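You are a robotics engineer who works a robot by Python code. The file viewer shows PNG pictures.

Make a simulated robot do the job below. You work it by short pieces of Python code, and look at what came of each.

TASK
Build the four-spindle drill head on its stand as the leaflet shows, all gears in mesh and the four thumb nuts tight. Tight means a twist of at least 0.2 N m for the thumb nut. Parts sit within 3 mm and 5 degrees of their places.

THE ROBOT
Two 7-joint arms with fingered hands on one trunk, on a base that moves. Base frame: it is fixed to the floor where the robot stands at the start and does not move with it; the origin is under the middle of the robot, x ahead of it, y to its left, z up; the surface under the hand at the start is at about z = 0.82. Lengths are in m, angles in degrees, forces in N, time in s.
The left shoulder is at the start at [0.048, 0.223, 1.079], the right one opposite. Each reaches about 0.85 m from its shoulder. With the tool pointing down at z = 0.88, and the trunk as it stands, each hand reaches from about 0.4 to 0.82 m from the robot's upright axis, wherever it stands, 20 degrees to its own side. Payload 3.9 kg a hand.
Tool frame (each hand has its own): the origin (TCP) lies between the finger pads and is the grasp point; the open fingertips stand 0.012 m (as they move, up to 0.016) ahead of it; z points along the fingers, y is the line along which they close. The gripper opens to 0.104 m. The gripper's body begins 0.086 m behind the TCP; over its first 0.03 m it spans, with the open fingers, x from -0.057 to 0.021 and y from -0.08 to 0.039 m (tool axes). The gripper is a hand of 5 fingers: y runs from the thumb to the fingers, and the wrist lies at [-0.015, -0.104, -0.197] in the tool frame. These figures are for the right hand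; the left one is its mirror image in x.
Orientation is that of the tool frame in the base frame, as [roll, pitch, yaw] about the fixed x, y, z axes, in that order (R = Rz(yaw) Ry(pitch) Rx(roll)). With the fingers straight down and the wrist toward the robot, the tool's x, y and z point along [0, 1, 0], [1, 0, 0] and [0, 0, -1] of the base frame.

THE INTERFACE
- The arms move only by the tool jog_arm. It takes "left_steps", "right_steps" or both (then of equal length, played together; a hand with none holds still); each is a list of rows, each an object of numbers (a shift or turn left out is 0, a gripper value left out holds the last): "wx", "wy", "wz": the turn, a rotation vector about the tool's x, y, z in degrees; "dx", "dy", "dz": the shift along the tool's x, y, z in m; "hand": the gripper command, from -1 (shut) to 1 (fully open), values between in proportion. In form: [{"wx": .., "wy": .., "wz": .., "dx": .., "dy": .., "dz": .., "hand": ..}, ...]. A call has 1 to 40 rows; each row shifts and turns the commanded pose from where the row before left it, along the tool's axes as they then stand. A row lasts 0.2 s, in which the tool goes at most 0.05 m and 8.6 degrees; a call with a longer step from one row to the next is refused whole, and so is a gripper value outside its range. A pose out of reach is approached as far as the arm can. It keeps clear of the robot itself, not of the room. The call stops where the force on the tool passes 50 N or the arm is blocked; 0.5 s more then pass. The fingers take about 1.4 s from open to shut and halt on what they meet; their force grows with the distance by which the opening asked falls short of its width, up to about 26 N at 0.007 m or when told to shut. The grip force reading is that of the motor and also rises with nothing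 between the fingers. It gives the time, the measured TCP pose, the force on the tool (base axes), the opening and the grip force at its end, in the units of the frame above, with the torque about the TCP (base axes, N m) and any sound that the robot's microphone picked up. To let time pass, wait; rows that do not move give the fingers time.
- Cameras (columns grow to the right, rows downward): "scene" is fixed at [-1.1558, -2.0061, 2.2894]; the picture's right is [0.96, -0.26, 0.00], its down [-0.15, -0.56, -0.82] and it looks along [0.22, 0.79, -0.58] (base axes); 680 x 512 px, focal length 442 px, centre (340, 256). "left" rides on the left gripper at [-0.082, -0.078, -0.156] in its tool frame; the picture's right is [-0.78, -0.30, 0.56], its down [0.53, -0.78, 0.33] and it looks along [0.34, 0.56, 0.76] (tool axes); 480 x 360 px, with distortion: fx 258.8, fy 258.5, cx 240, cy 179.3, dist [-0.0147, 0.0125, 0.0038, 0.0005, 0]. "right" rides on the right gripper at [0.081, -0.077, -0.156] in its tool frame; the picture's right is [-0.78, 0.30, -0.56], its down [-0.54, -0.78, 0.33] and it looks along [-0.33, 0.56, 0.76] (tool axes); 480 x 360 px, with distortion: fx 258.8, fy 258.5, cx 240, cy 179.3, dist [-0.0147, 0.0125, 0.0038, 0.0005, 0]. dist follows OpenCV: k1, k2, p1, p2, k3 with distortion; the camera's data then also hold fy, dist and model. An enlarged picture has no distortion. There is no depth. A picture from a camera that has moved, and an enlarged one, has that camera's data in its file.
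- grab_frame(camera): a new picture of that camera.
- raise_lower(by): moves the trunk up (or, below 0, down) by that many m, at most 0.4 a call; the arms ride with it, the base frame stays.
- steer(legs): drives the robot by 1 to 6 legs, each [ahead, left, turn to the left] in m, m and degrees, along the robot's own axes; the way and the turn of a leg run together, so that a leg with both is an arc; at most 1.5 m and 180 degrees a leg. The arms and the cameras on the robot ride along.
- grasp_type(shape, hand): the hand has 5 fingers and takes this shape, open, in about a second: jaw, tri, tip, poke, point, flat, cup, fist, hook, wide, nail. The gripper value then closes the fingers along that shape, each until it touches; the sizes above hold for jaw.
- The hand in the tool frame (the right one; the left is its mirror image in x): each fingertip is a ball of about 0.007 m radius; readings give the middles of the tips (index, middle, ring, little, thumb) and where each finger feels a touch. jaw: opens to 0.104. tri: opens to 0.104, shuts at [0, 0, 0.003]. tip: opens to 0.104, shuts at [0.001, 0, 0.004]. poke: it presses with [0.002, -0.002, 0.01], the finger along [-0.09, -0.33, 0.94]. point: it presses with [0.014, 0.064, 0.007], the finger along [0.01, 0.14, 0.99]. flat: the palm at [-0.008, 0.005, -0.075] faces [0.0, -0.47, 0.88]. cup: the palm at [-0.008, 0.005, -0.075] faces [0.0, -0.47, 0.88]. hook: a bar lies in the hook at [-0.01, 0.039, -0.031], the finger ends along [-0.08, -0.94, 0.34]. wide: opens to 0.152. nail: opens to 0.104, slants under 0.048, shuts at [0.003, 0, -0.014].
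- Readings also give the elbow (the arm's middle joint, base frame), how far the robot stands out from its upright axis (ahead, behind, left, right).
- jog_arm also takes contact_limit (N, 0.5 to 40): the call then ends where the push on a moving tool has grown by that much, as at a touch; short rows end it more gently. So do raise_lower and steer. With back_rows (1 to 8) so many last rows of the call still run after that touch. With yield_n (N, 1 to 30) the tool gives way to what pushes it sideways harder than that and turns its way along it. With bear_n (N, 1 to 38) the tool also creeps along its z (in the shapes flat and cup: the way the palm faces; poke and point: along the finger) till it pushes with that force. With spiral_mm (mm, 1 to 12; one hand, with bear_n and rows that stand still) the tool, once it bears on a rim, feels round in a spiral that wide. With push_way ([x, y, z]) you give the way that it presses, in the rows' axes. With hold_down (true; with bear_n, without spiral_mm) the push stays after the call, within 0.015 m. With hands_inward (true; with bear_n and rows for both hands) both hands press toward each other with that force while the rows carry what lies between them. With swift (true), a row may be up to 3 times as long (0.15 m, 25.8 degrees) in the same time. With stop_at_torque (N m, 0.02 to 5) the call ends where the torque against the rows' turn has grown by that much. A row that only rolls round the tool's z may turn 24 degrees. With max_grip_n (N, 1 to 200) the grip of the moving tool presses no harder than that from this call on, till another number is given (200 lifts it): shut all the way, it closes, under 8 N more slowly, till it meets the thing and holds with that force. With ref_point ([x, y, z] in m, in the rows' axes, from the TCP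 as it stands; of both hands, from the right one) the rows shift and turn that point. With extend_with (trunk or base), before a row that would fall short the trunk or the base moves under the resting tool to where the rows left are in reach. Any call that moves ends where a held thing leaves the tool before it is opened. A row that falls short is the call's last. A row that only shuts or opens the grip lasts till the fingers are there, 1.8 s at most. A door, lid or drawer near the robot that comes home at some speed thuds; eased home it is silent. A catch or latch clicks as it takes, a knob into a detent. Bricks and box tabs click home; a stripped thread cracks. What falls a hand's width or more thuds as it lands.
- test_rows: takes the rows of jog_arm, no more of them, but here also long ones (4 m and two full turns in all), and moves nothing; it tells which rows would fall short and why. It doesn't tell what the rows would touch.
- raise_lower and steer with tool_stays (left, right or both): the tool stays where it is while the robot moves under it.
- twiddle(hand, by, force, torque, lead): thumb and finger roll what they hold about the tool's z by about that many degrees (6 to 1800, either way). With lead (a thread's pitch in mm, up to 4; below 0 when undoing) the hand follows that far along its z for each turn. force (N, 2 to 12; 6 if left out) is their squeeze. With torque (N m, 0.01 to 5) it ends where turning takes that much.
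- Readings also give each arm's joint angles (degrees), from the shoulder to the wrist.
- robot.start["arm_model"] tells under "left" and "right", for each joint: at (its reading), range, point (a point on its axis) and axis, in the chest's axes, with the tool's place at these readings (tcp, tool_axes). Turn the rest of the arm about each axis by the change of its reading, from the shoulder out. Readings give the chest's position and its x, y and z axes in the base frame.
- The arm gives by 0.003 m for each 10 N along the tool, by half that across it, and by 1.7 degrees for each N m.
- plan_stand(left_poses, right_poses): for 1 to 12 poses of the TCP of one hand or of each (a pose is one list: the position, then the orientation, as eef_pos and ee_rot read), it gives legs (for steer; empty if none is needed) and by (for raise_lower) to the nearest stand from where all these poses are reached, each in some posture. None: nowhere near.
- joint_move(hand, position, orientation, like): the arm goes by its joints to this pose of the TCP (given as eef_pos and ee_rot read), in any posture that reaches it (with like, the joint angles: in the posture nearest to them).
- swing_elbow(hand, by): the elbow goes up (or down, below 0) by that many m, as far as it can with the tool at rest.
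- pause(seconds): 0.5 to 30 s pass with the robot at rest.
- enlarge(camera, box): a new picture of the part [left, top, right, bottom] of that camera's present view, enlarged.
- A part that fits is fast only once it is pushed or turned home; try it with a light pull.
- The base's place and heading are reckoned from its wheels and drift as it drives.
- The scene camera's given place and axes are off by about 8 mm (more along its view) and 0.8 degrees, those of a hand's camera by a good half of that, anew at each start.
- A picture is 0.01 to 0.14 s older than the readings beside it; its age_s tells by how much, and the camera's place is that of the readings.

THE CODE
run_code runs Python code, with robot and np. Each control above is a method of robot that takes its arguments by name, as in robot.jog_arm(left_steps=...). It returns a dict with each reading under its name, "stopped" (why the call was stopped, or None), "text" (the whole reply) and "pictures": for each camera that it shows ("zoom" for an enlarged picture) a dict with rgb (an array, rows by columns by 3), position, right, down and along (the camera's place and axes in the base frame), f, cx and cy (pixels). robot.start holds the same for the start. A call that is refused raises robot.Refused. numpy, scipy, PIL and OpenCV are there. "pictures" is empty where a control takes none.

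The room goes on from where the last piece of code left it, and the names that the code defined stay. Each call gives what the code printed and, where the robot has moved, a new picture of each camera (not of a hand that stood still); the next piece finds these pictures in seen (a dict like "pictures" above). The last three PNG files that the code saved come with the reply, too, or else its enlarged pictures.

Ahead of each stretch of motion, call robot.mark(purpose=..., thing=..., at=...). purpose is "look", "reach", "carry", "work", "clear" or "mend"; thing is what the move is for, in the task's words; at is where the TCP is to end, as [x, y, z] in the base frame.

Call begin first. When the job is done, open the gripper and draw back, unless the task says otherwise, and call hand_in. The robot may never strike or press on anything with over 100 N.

Request:
begin()

```text
The code runs in /workdir/runs/start0.
clock: 0.0
left_eef_pos: [0.4997, -0.0645, 1.1365]
left_ee_rot: [-180.0, 0.0, 90.0]
left_force: [-0.6, 0.2, 0.3]
left_moment: [0.01, -0.01, 0.0]
left_opening: 0.1036
left_gripper_force: 0.1
left_shape: jaw
left_fingertips: [[-0.006, 0.0582, 0.0027], [0.0105, 0.058, 0.0038], [0.0283, 0.0599, 0.0], [0.0427, 0.0573, -0.0185], [0.0, -0.0589, 0.0016]]
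left_joint angles: [115.1, 1.6, -63.6, 80.0, 64.8, -110.3, 69.2]
left_elbow: [0.3582, 0.2154, 1.184]
right_eef_pos: [0.3122, -0.4121, 1.1992]
right_ee_rot: [-180.0, -0.2, 89.9]
right_force: [0.1, -0.1, -0.2]
right_moment: [-0.01, 0.01, 0.0]
right_opening: 0.1035
right_gripper_force: 0.1
right_shape: jaw
right_fingertips: [[0.0055, 0.0578, 0.0024], [-0.0113, 0.0586, 0.0045], [-0.0281, 0.0586, -0.0003], [-0.0429, 0.0571, -0.0188], [0.0004, -0.0592, 0.0023]]
right_joint angles: [37.5, 112.4, 19.6, 106.3, 114.7, -94.5, 22.5]
right_elbow: [-0.0007, -0.5212, 1.2004]
trunk travel left (down, up): [-0.2, 0.191]
robot x, y, heading: [-0.0032, -0.0013, -0.1]
stands out: [0.576, 0.415, 0.285, 0.601]
chest position: [0.0084, -0.0034, 1.0838]
chest axes: [[0.9913, 0.0003, -0.1319], [0.0, 1.0, 0.0022], [0.1319, -0.0022, 0.9913]]
at 0 s; pictures: scene, right, left
```

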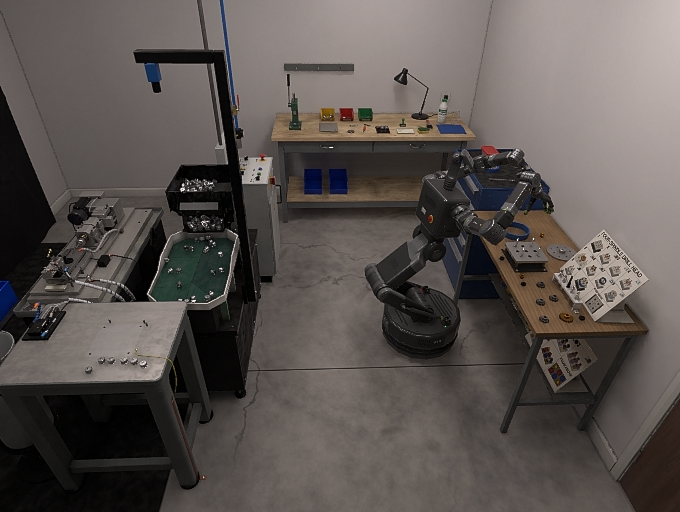

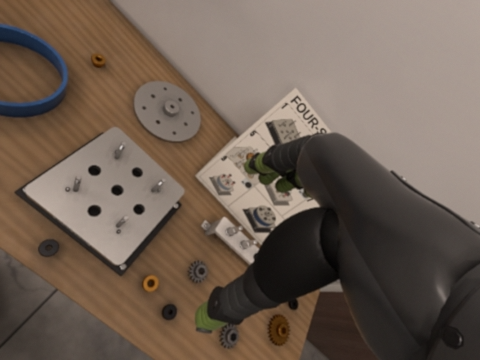

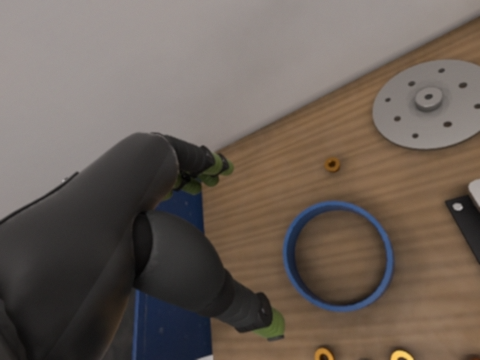

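```python
from PIL import Image
import os
print(os.getcwd())
print(robot.start.keys())
def save(p,name):
    Image.fromarray(p['rgb']).save(name)
r=robot.enlarge(camera='scene',box=[545,222,660,330]); save(r['pictures']['zoom'],'a.png'); print(r['text'])
print({k:v for k,v in r['pictures']['zoom'].items() if k!='rgb'}, r['pictures']['zoom']['rgb'].shape)
r=robot.enlarge(camera='scene',box=[470,200,620,340]); save(r['pictures']['zoom'],'b.png')
r=robot.enlarge(camera='scene',box=[520,320,610,400]); save(r['pictures']['zoom'],'c.png')
print(robot.start['arm_model'])
```

```text
/workdir/runs/start0
dict_keys(['stopped', 'text', 'clock', 'left_eef_pos', 'left_ee_rot', 'left_force', 'left_moment', 'left_opening', 'left_gripper_force', 'left_shape', 'left_fingertips', 'left_joint angles', 'left_elbow', 'right_eef_pos', 'right_ee_rot', 'right_force', 'right_moment', 'right_opening', 'right_gripper_force', 'right_shape', 'right_fingertips', 'right_joint angles', 'right_elbow', 'trunk travel left (down, up)', 'robot x, y, heading', 'stands out', 'chest position', 'chest axes', 'pictures', 'arm_model'])
4.74 times; it has an f, cx and cy of its own
{'position': array([-1.1558, -2.0061,  2.2894]), 'right': array([ 0.9648, -0.2631,  0.    ]), 'down': array([-0.1515, -0.5556, -0.8175]), 'along': array([ 0.2151,  0.7887, -0.5759]), 'f': 2096.7, 'cx': -904.4, 'cy': 161.2, 'age_s': 0.021} (512, 680, 3)
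{'left': {'at': [115.08, 1.64, -63.55, 79.97, 64.82, -110.27, 69.21], 'range': [[-66.0, 170.0], [-23.0, 147.0], [-147.0, 147.0], [2.0, 144.0], [-164.0, 164.0], [-115.0, 115.0], [-172.0, 172.0]], 'point': [[0.0392, 0.156, 0.0002], [0.0393, 0.2255, 0.0], [0.1282, 0.2283, 0.0417], [0.3324, 0.2172, 0.1474], [0.3503, 0.1362, 0.2011], [0.3491, -0.0438, 0.3005], [0.3877, -0.0439, 0.2614]], 'axis': [[-0.0003, -1.0, 0.0022], [-0.4246, 0.0021, 0.9054], [-0.905, -0.0293, -0.4243], [0.3916, -0.4471, -0.8042], [0.0059, 0.8752, -0.4837], [-0.6661, -0.3573, -0.6547], [-0.7017, 0.0026, 0.7125]], 'slides': [False, False, False, False, False, False, False], 'tcp': [0.4786, -0.0594, 0.1188], 'tool_axes': [[0.0, 1.0, -0.0036], [0.9913, 0.0004, 0.1316], [0.1316, -0.0036, -0.9913]]}, 'right': {'at': [37.51, 112.39, 19.61, 106.3, 114.67, -94.53, 22.5], 'range': [[-66.0, 170.0], [-23.0, 147.0], [-147.0, 147.0], [2.0, 144.0], [-164.0, 164.0], [-115.0, 115.0], [-172.0, 172.0]], 'point': [[0.0392, -0.1511, 0.0009], [0.0391, -0.2206, 0.001], [0.0163, -0.3114, 0.0309], [-0.0258, -0.5207, 0.117], [0.0309, -0.5006, 0.1954], [0.1544, -0.4217, 0.3396], [0.193, -0.4218, 0.3004]], 'axis': [[-0.0003, -1.0, 0.0022], [-0.7928, -0.0011, -0.6094], [-0.2324, -0.9239, 0.304], [-0.7968, 0.3601, 0.4852], [0.6006, 0.3837, 0.7015], [0.2722, -0.9231, 0.2718], [0.702, -0.0027, -0.7122]], 'slides': [False, False, False, False, False, False, False], 'tcp': [0.284, -0.4074, 0.1578], 'tool_axes': [[0.0004, 1.0, -0.0034], [0.9912, 0.0, 0.132], [0.132, -0.0034, -0.9912]]}}
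at 0 s; pictures: a.png, b.png, c.png
```

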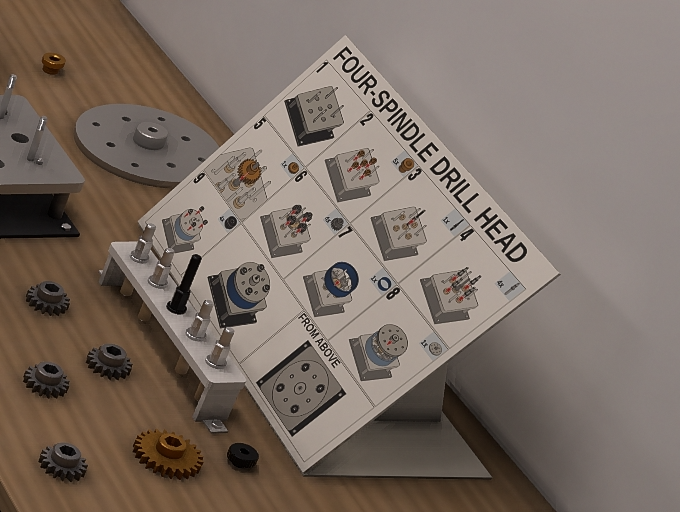

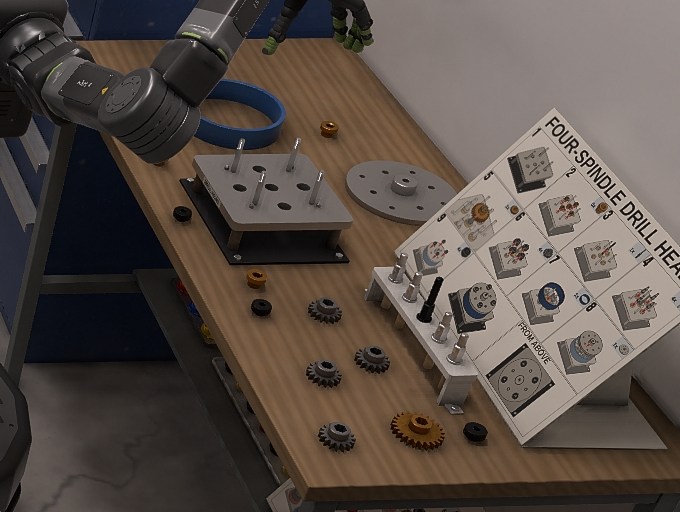

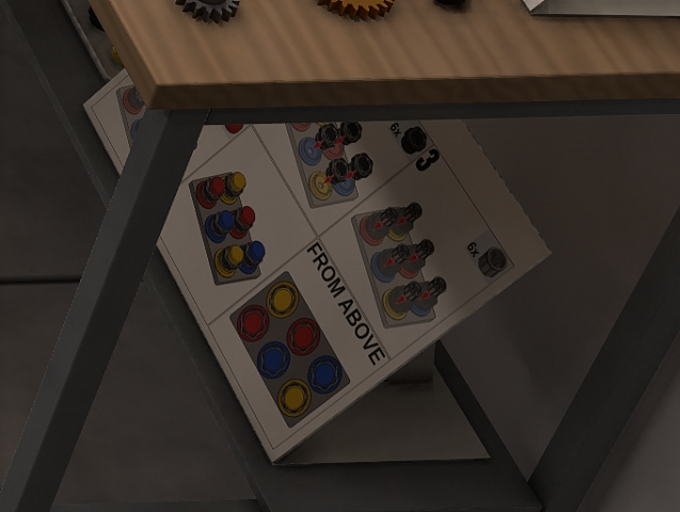

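```python
import cv2
def zoom(cam,box,name=None):
    r=robot.enlarge(camera=cam,box=list(box)); p=r['pictures']['zoom']
    if name: save(p,name)
    return p
p=zoom('right',[190,80,330,250],'a.png')
p=zoom('scene',[575,225,655,285],'b.png')
p=zoom('scene',[552,255,632,315],'c.png')
```

```text
at 0 s; pictures: a.png, b.png, c.png
```

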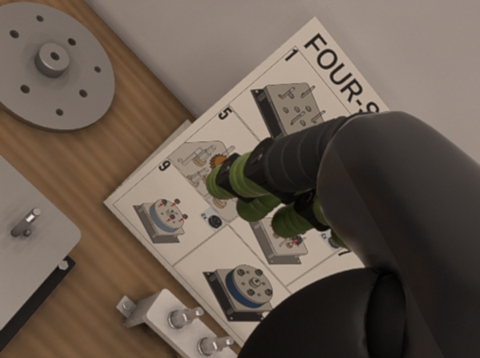

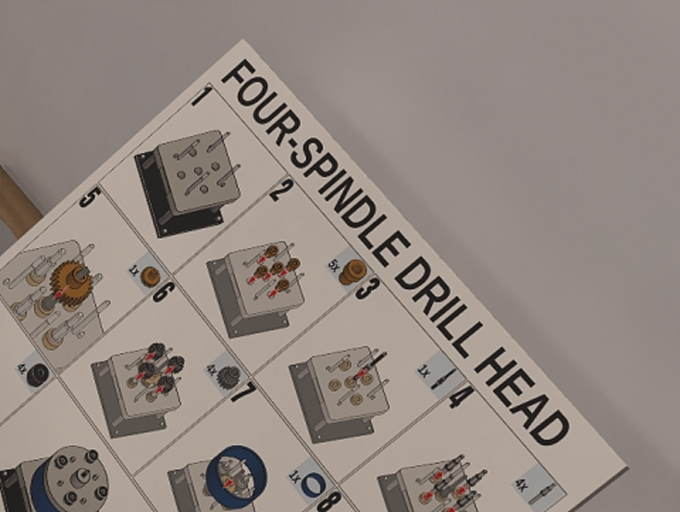

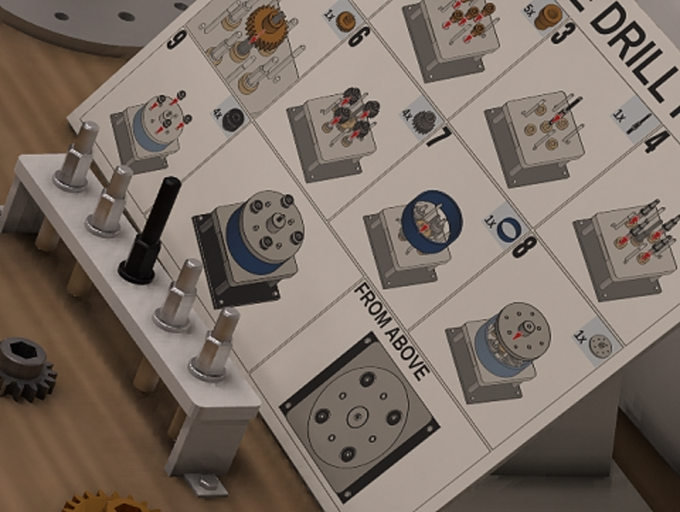

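```python
S0=robot.start['pictures']['scene']
def ray(p,u,v):
    if 'dist' in p and p['dist'] is not None:
        K=np.array([[p['f'],0,p['cx']],[0,p.get('fy',p['f']),p['cy']],[0,0,1]])
        xy=cv2.undistortPoints(np.array([[[u,v]]],float),K,np.array(p['dist'],float))[0,0]
        x,y=xy
    else:
        x=(u-p['cx'])/p['f']; y=(v-p['cy'])/p.get('fy',p['f'])
    d=np.array(p['right'])*x+np.array(p['down'])*y+np.array(p['along'])
    return np.array(p['position'],float),d/np.linalg.norm(d)
def proj(p,X):
    X=np.atleast_2d(X)-np.array(p['position'])
    c=np.stack([X@np.array(p['right']),X@np.array(p['down']),X@np.array(p['along'])],1)
    if 'dist' in p and p['dist'] is not None:
        K=np.array([[p['f'],0,p['cx']],[0,p.get('fy',p['f']),p['cy']],[0,0,1]])
        return cv2.projectPoints(c.reshape(-1,1,3),np.zeros(3),np.zeros(3),K,np.array(p['dist'],float))[0][:,0]
    return np.stack([p['f']*c[:,0]/c[:,2]+p['cx'],p.get('fy',p['f'])*c[:,1]/c[:,2]+p['cy']],1)
def onz(p,u,v,z):
    o,d=ray(p,u,v); return o+d*(z-o[2])/d[2]
print({k:v for k,v in robot.start['pictures']['right'].items() if k!='rgb'})
pl=zoom('scene',[548,228,661,324])
print({k:v for k,v in pl.items() if k!='rgb'})
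save(pl,'a.png')
```

```text
{'position': array([ 0.2353, -0.3303,  1.3553]), 'right': array([ 0.2961, -0.7772,  0.5553]), 'down': array([-0.7769, -0.5342, -0.3334]), 'along': array([ 0.5557, -0.3327, -0.7619]), 'f': 258.8, 'cx': 240.0, 'cy': 179.3, 'fy': 258.5, 'dist': array([-0.0147,  0.0125,  0.0038,  0.0005,  0.    ]), 'model': 'radial', 'age_s': 0.042}
{'position': array([-1.1558, -2.0061,  2.2894]), 'right': array([ 0.9648, -0.2631,  0.    ]), 'down': array([-0.1515, -0.5556, -0.8175]), 'along': array([ 0.2151,  0.7887, -0.5759]), 'f': 2358.8, 'cx': -1070.7, 'cy': 149.3, 'age_s': 0.021}
at 0 s; pictures: a.png
```

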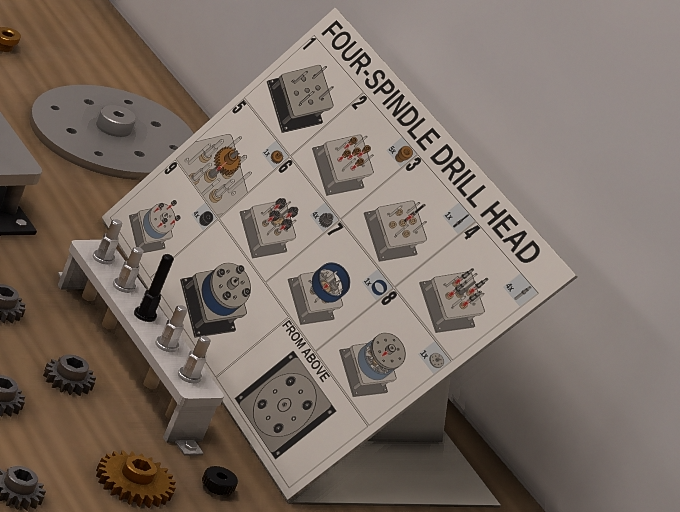

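```python
src=np.float32([[336,9],[577,277],[289,499],[101,219]])
W,H=1500,1200
M=cv2.getPerspectiveTransform(src,np.float32([[0,0],[W,0],[W,H],[0,H]]))
im=cv2.warpPerspective(pl['rgb'],M,(W,H),flags=cv2.INTER_CUBIC)
Image.fromarray(im).save('a.png')
p=zoom('right',[0,110,200,290],'b.png')
p=zoom('scene',[490,222,580,290],'c.png')
```

```text
at 0 s; pictures: a.png, b.png, c.png
```

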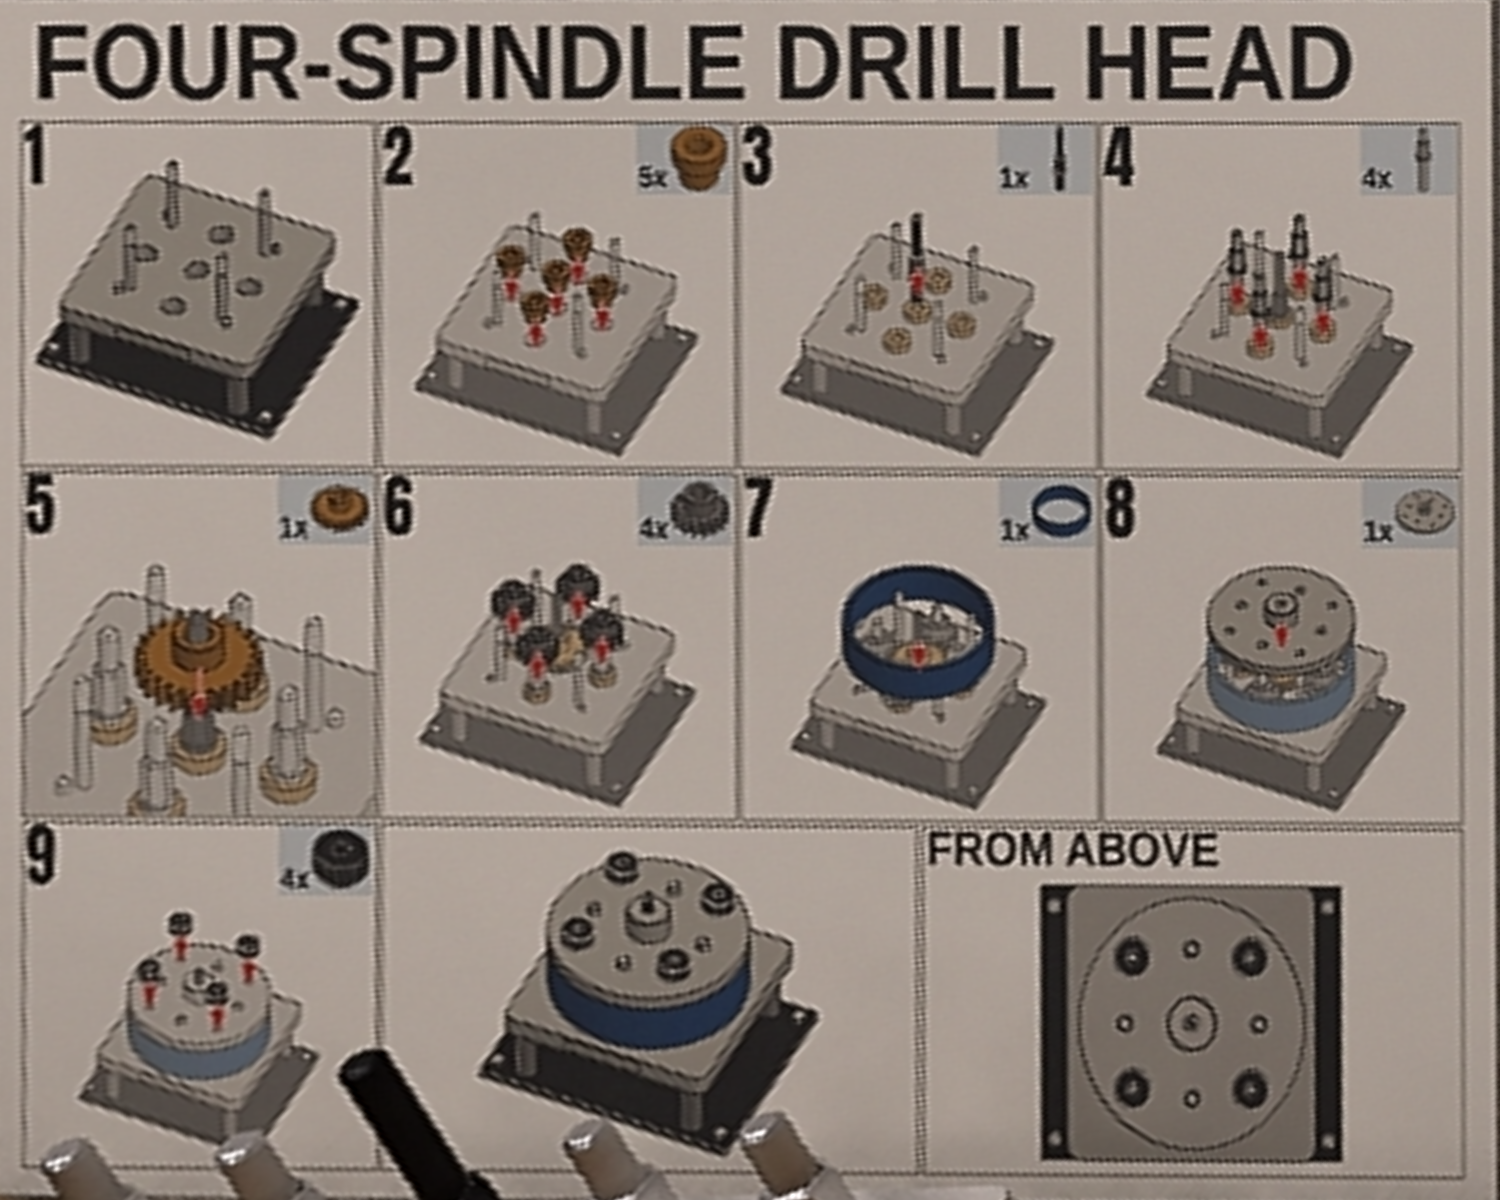

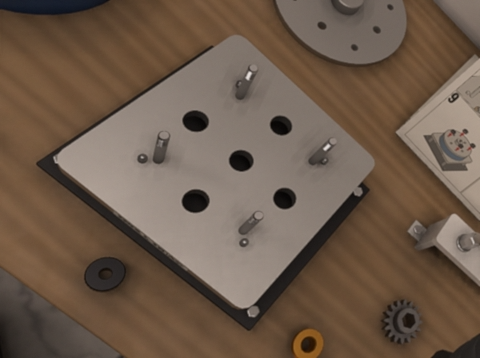

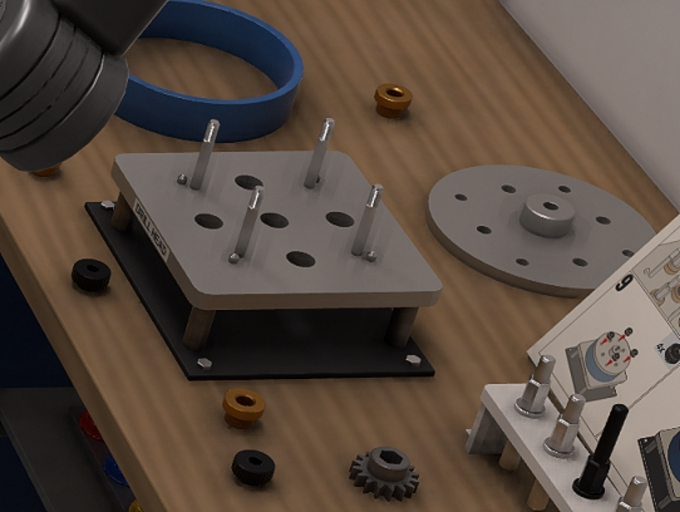

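```python
def ortho(p,z,x0,x1,y0,y1,res=0.001,grid=0.05):
    # image: up = +x, right = -y
    xs=np.arange(x1,x0,-res); ys=np.arange(y1,y0,-res)
    X,Y=np.meshgrid(xs,ys,indexing='ij')
    P=np.stack([X.ravel(),Y.ravel(),np.full(X.size,z)],1)
    uv=proj(p,P).astype(np.float32)
    dep=(P-np.array(p['position']))@np.array(p['along'])
    uv[dep<0.01]=-10
    im=cv2.remap(p['rgb'],uv[:,0].reshape(X.shape),uv[:,1].reshape(X.shape),cv2.INTER_CUBIC)
    im=np.ascontiguousarray(im)
    if grid:
        for gx in np.arange(np.ceil(x0/grid)*grid,x1,grid):
            r=int(round((x1-gx)/res)); 
            ov=im.copy(); cv2.line(ov,(0,r),(im.shape[1],r),(0,255,255),1); im=cv2.addWeighted(ov,0.3,im,0.7,0)
            cv2.putText(im,'%.3f'%gx,(2,r-2),0,0.4,(255,255,0),1)
        for gy in np.arange(np.ceil(y0/grid)*grid,y1,grid):
            c=int(round((y1-gy)/res)); 
            ov=im.copy(); cv2.line(ov,(c,0),(c,im.shape[0]),(0,255,255),1); im=cv2.addWeighted(ov,0.3,im,0.7,0)
            cv2.putText(im,'%.3f'%gy,(c+2,12),0,0.35,(255,255,0),1)
    return im
R0=robot.grab_frame(camera='right')['pictures']['right']; L0=robot.grab_frame(camera='left')['pictures']['left']
Sz=zoom('scene',[465,200,655,343])
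Image.fromarray(ortho(R0,0.82,0.25,0.85,-0.9,0.4)).save('a.png')
Image.fromarray(ortho(L0,0.82,0.25,0.85,-0.9,0.4)).save('b.png')
Image.fromarray(ortho(Sz,0.82,0.25,0.85,-0.9,0.4)).save('c.png')
```

```text
at 0 s; pictures: a.png, b.png, c.png
```

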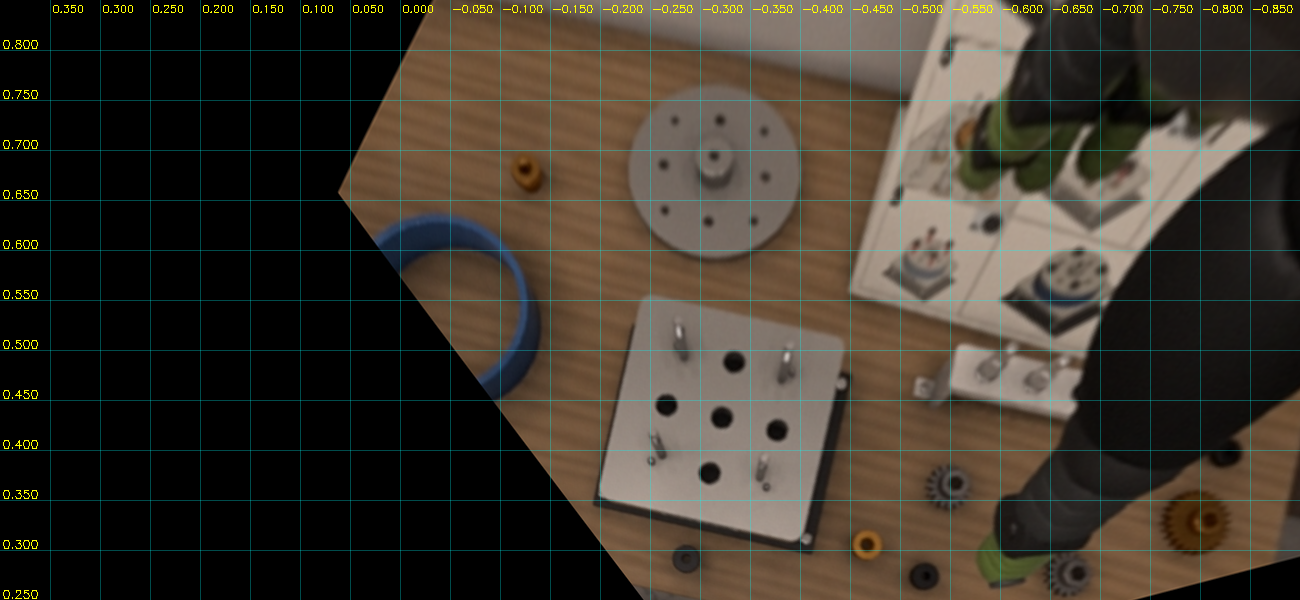

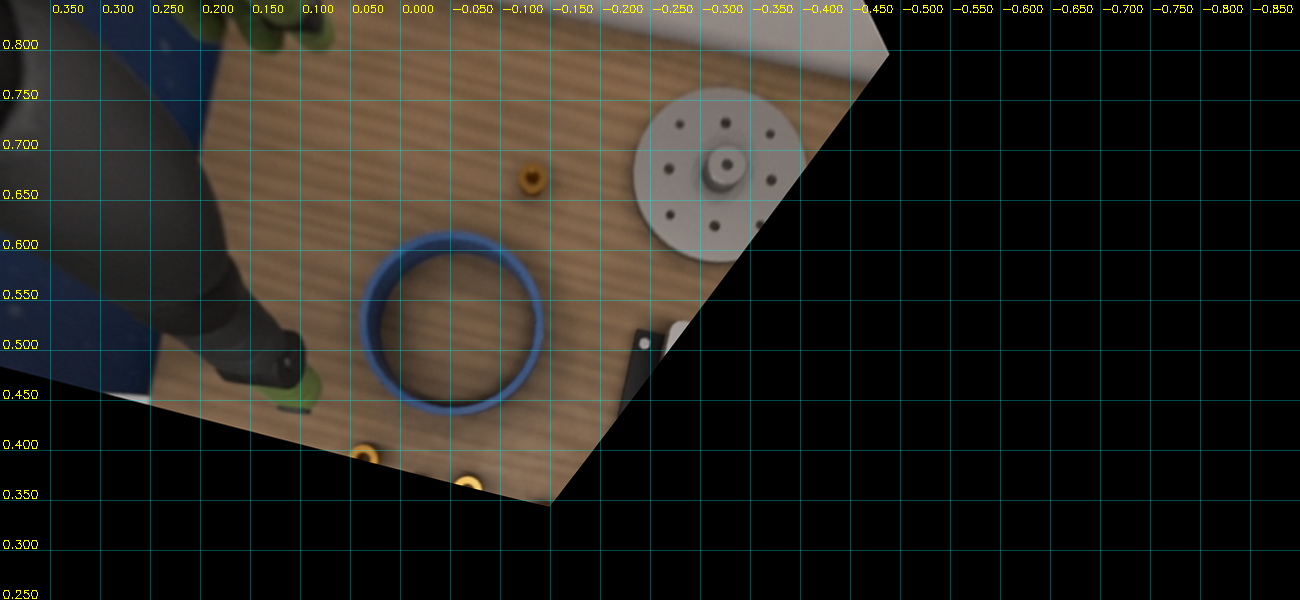

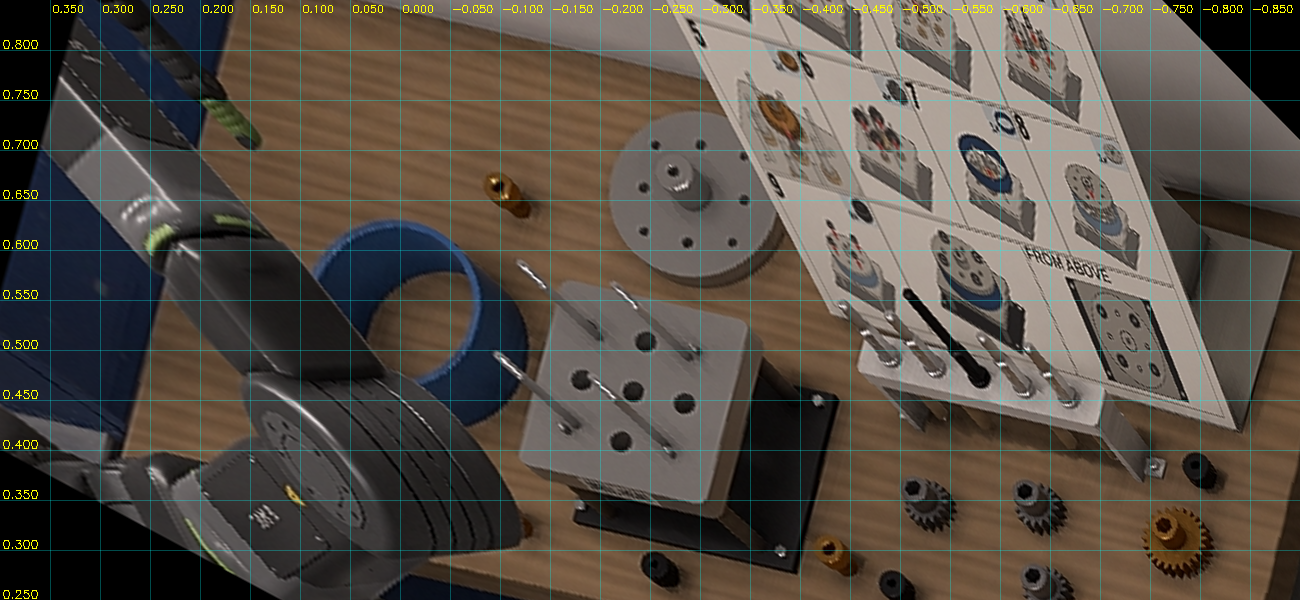

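```python
import time, pickle
from scipy.spatial.transform import Rotation as Rot
def mosaic(cam,box=None,k=4):
    W,H=(680,512) if cam=='scene' else (480,360)
    if box is None: box=[0,0,W,H]
    tw,th=W/k,H/k
    nx=int(np.ceil((box[2]-box[0])/(tw*0.9))); ny=int(np.ceil((box[3]-box[1])/(th*0.9)))
    tiles=[]
    for j in range(ny):
        for i in range(nx):
            l=box[0]+(i*(box[2]-box[0]-tw)/(nx-1) if nx>1 else (box[2]-box[0]-tw)/2)
            t=box[1]+(j*(box[3]-box[1]-th)/(ny-1) if ny>1 else (box[3]-box[1]-th)/2)
            l=int(round(min(max(l,0),W-tw))); t=int(round(min(max(t,0),H-th)))
            tiles.append(zoom(cam,[l,t,int(l+tw),int(t+th)]))
    return tiles
t=time.time()
p=zoom('right',[60,150,140,210]); print(time.time()-t,{k:v for k,v in p.items() if k!='rgb'},p['rgb'].shape); save(p,'a.png')
p=zoom('right',[0,0,120,90]); print({k:v for k,v in p.items() if k!='rgb'})
p=zoom('right',[200,150,280,210]); print({k:v for k,v in p.items() if k!='rgb'})
print({k:v for k,v in R0.items() if k!='rgb'})
```

```text
0.34964632987976074 {'position': array([ 0.2353, -0.3303,  1.3553]), 'right': array([ 0.2961, -0.7772,  0.5553]), 'down': array([-0.7769, -0.5342, -0.3334]), 'along': array([ 0.5557, -0.3327, -0.7619]), 'f': 1529.1, 'cx': 1071.2, 'cy': 177.2, 'age_s': 0.042} (358, 480, 3)
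{'position': array([ 0.2353, -0.3303,  1.3553]), 'right': array([ 0.2961, -0.7772,  0.5553]), 'down': array([-0.7769, -0.5342, -0.3334]), 'along': array([ 0.5557, -0.3327, -0.7619]), 'f': 1011.2, 'cx': 947.9, 'cy': 711.3, 'age_s': 0.042}
{'position': array([ 0.2353, -0.3303,  1.3553]), 'right': array([ 0.2961, -0.7772,  0.5553]), 'down': array([-0.7769, -0.5342, -0.3334]), 'along': array([ 0.5557, -0.3327, -0.7619]), 'f': 1541.6, 'cx': 239.9, 'cy': 175.2, 'age_s': 0.042}
{'position': array([ 0.2353, -0.3303,  1.3553]), 'right': array([ 0.2961, -0.7772,  0.5553]), 'down': array([-0.7769, -0.5342, -0.3334]), 'along': array([ 0.5557, -0.3327, -0.7619]), 'f': 258.8, 'cx': 240.0, 'cy': 179.3, 'fy': 258.5, 'dist': array([-0.0147,  0.0125,  0.0038,  0.0005,  0.    ]), 'model': 'radial', 'age_s': 0.042}
at 0 s; pictures: a.png
```

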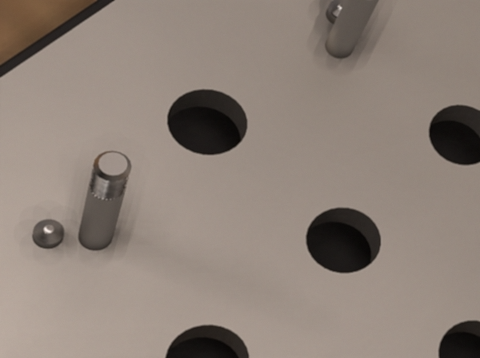

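```python
def big(cam,box=None,k=4):
    W,H=(680,512) if cam=='scene' else (480,360)
    if box is None: box=[0,0,W,H]
    tiles=mosaic(cam,box,k)
    f0=442.0 if cam=='scene' else 258.8
    F=f0*k
    # bounds in normalised coords
    x0=min(-t['cx']/t['f'] for t in tiles); x1=max((t['rgb'].shape[1]-t['cx'])/t['f'] for t in tiles)
    y0=min(-t['cy']/t['f'] for t in tiles); y1=max((t['rgb'].shape[0]-t['cy'])/t['f'] for t in tiles)
    w=int((x1-x0)*F); h=int((y1-y0)*F); cx=-x0*F; cy=-y0*F
    acc=np.zeros((h,w,3),np.float32); ws=np.zeros((h,w),np.float32)
    for t in tiles:
        s=F/t['f']
        # pixel centres at +0.5 convention
        A=np.float32([[s,0,cx-s*t['cx']+0.5*s-0.5],[0,s,cy-s*t['cy']+0.5*s-0.5]])
        th,tw=t['rgb'].shape[:2]
        wy=np.minimum(np.arange(th),np.arange(th)[::-1]); wx=np.minimum(np.arange(tw),np.arange(tw)[::-1])
        wt=np.clip(np.minimum.outer(wy,wx)-1,0,20).astype(np.float32)**2
        wi=cv2.warpAffine(wt,A,(w,h))
        acc+=cv2.warpAffine(t['rgb'].astype(np.float32),A,(w,h),flags=cv2.INTER_CUBIC,borderMode=cv2.BORDER_REPLICATE)*wi[...,None]; ws+=wi
    im=np.clip(acc/np.maximum(ws,1e-6)[...,None],0,255).astype(np.uint8)
    t=tiles[0]
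    # cx,cy returned in array-index convention (pixel centre = integer)
    return dict(rgb=im,position=np.array(t['position']),right=np.array(t['right']),down=np.array(t['down']),along=np.array(t['along']),f=F,cx=cx-0.5,cy=cy-0.5,cam=cam)
V={}
t=time.time()
V['R0']=big('right'); V['L0']=big('left'); V['S0']=big('scene',[465,200,655,343],6)
print(time.time()-t,[ (k,v['rgb'].shape) for k,v in V.items()])
save(V['R0'],'a.png'); save(V['L0'],'b.png'); save(V['S0'],'c.png')
```

```text
25.3715558052063 [('R0', (1449, 1938, 3)), ('L0', (1449, 1938, 3)), ('S0', (857, 1139, 3))]
at 0 s; pictures: a.png, b.png, c.png
```

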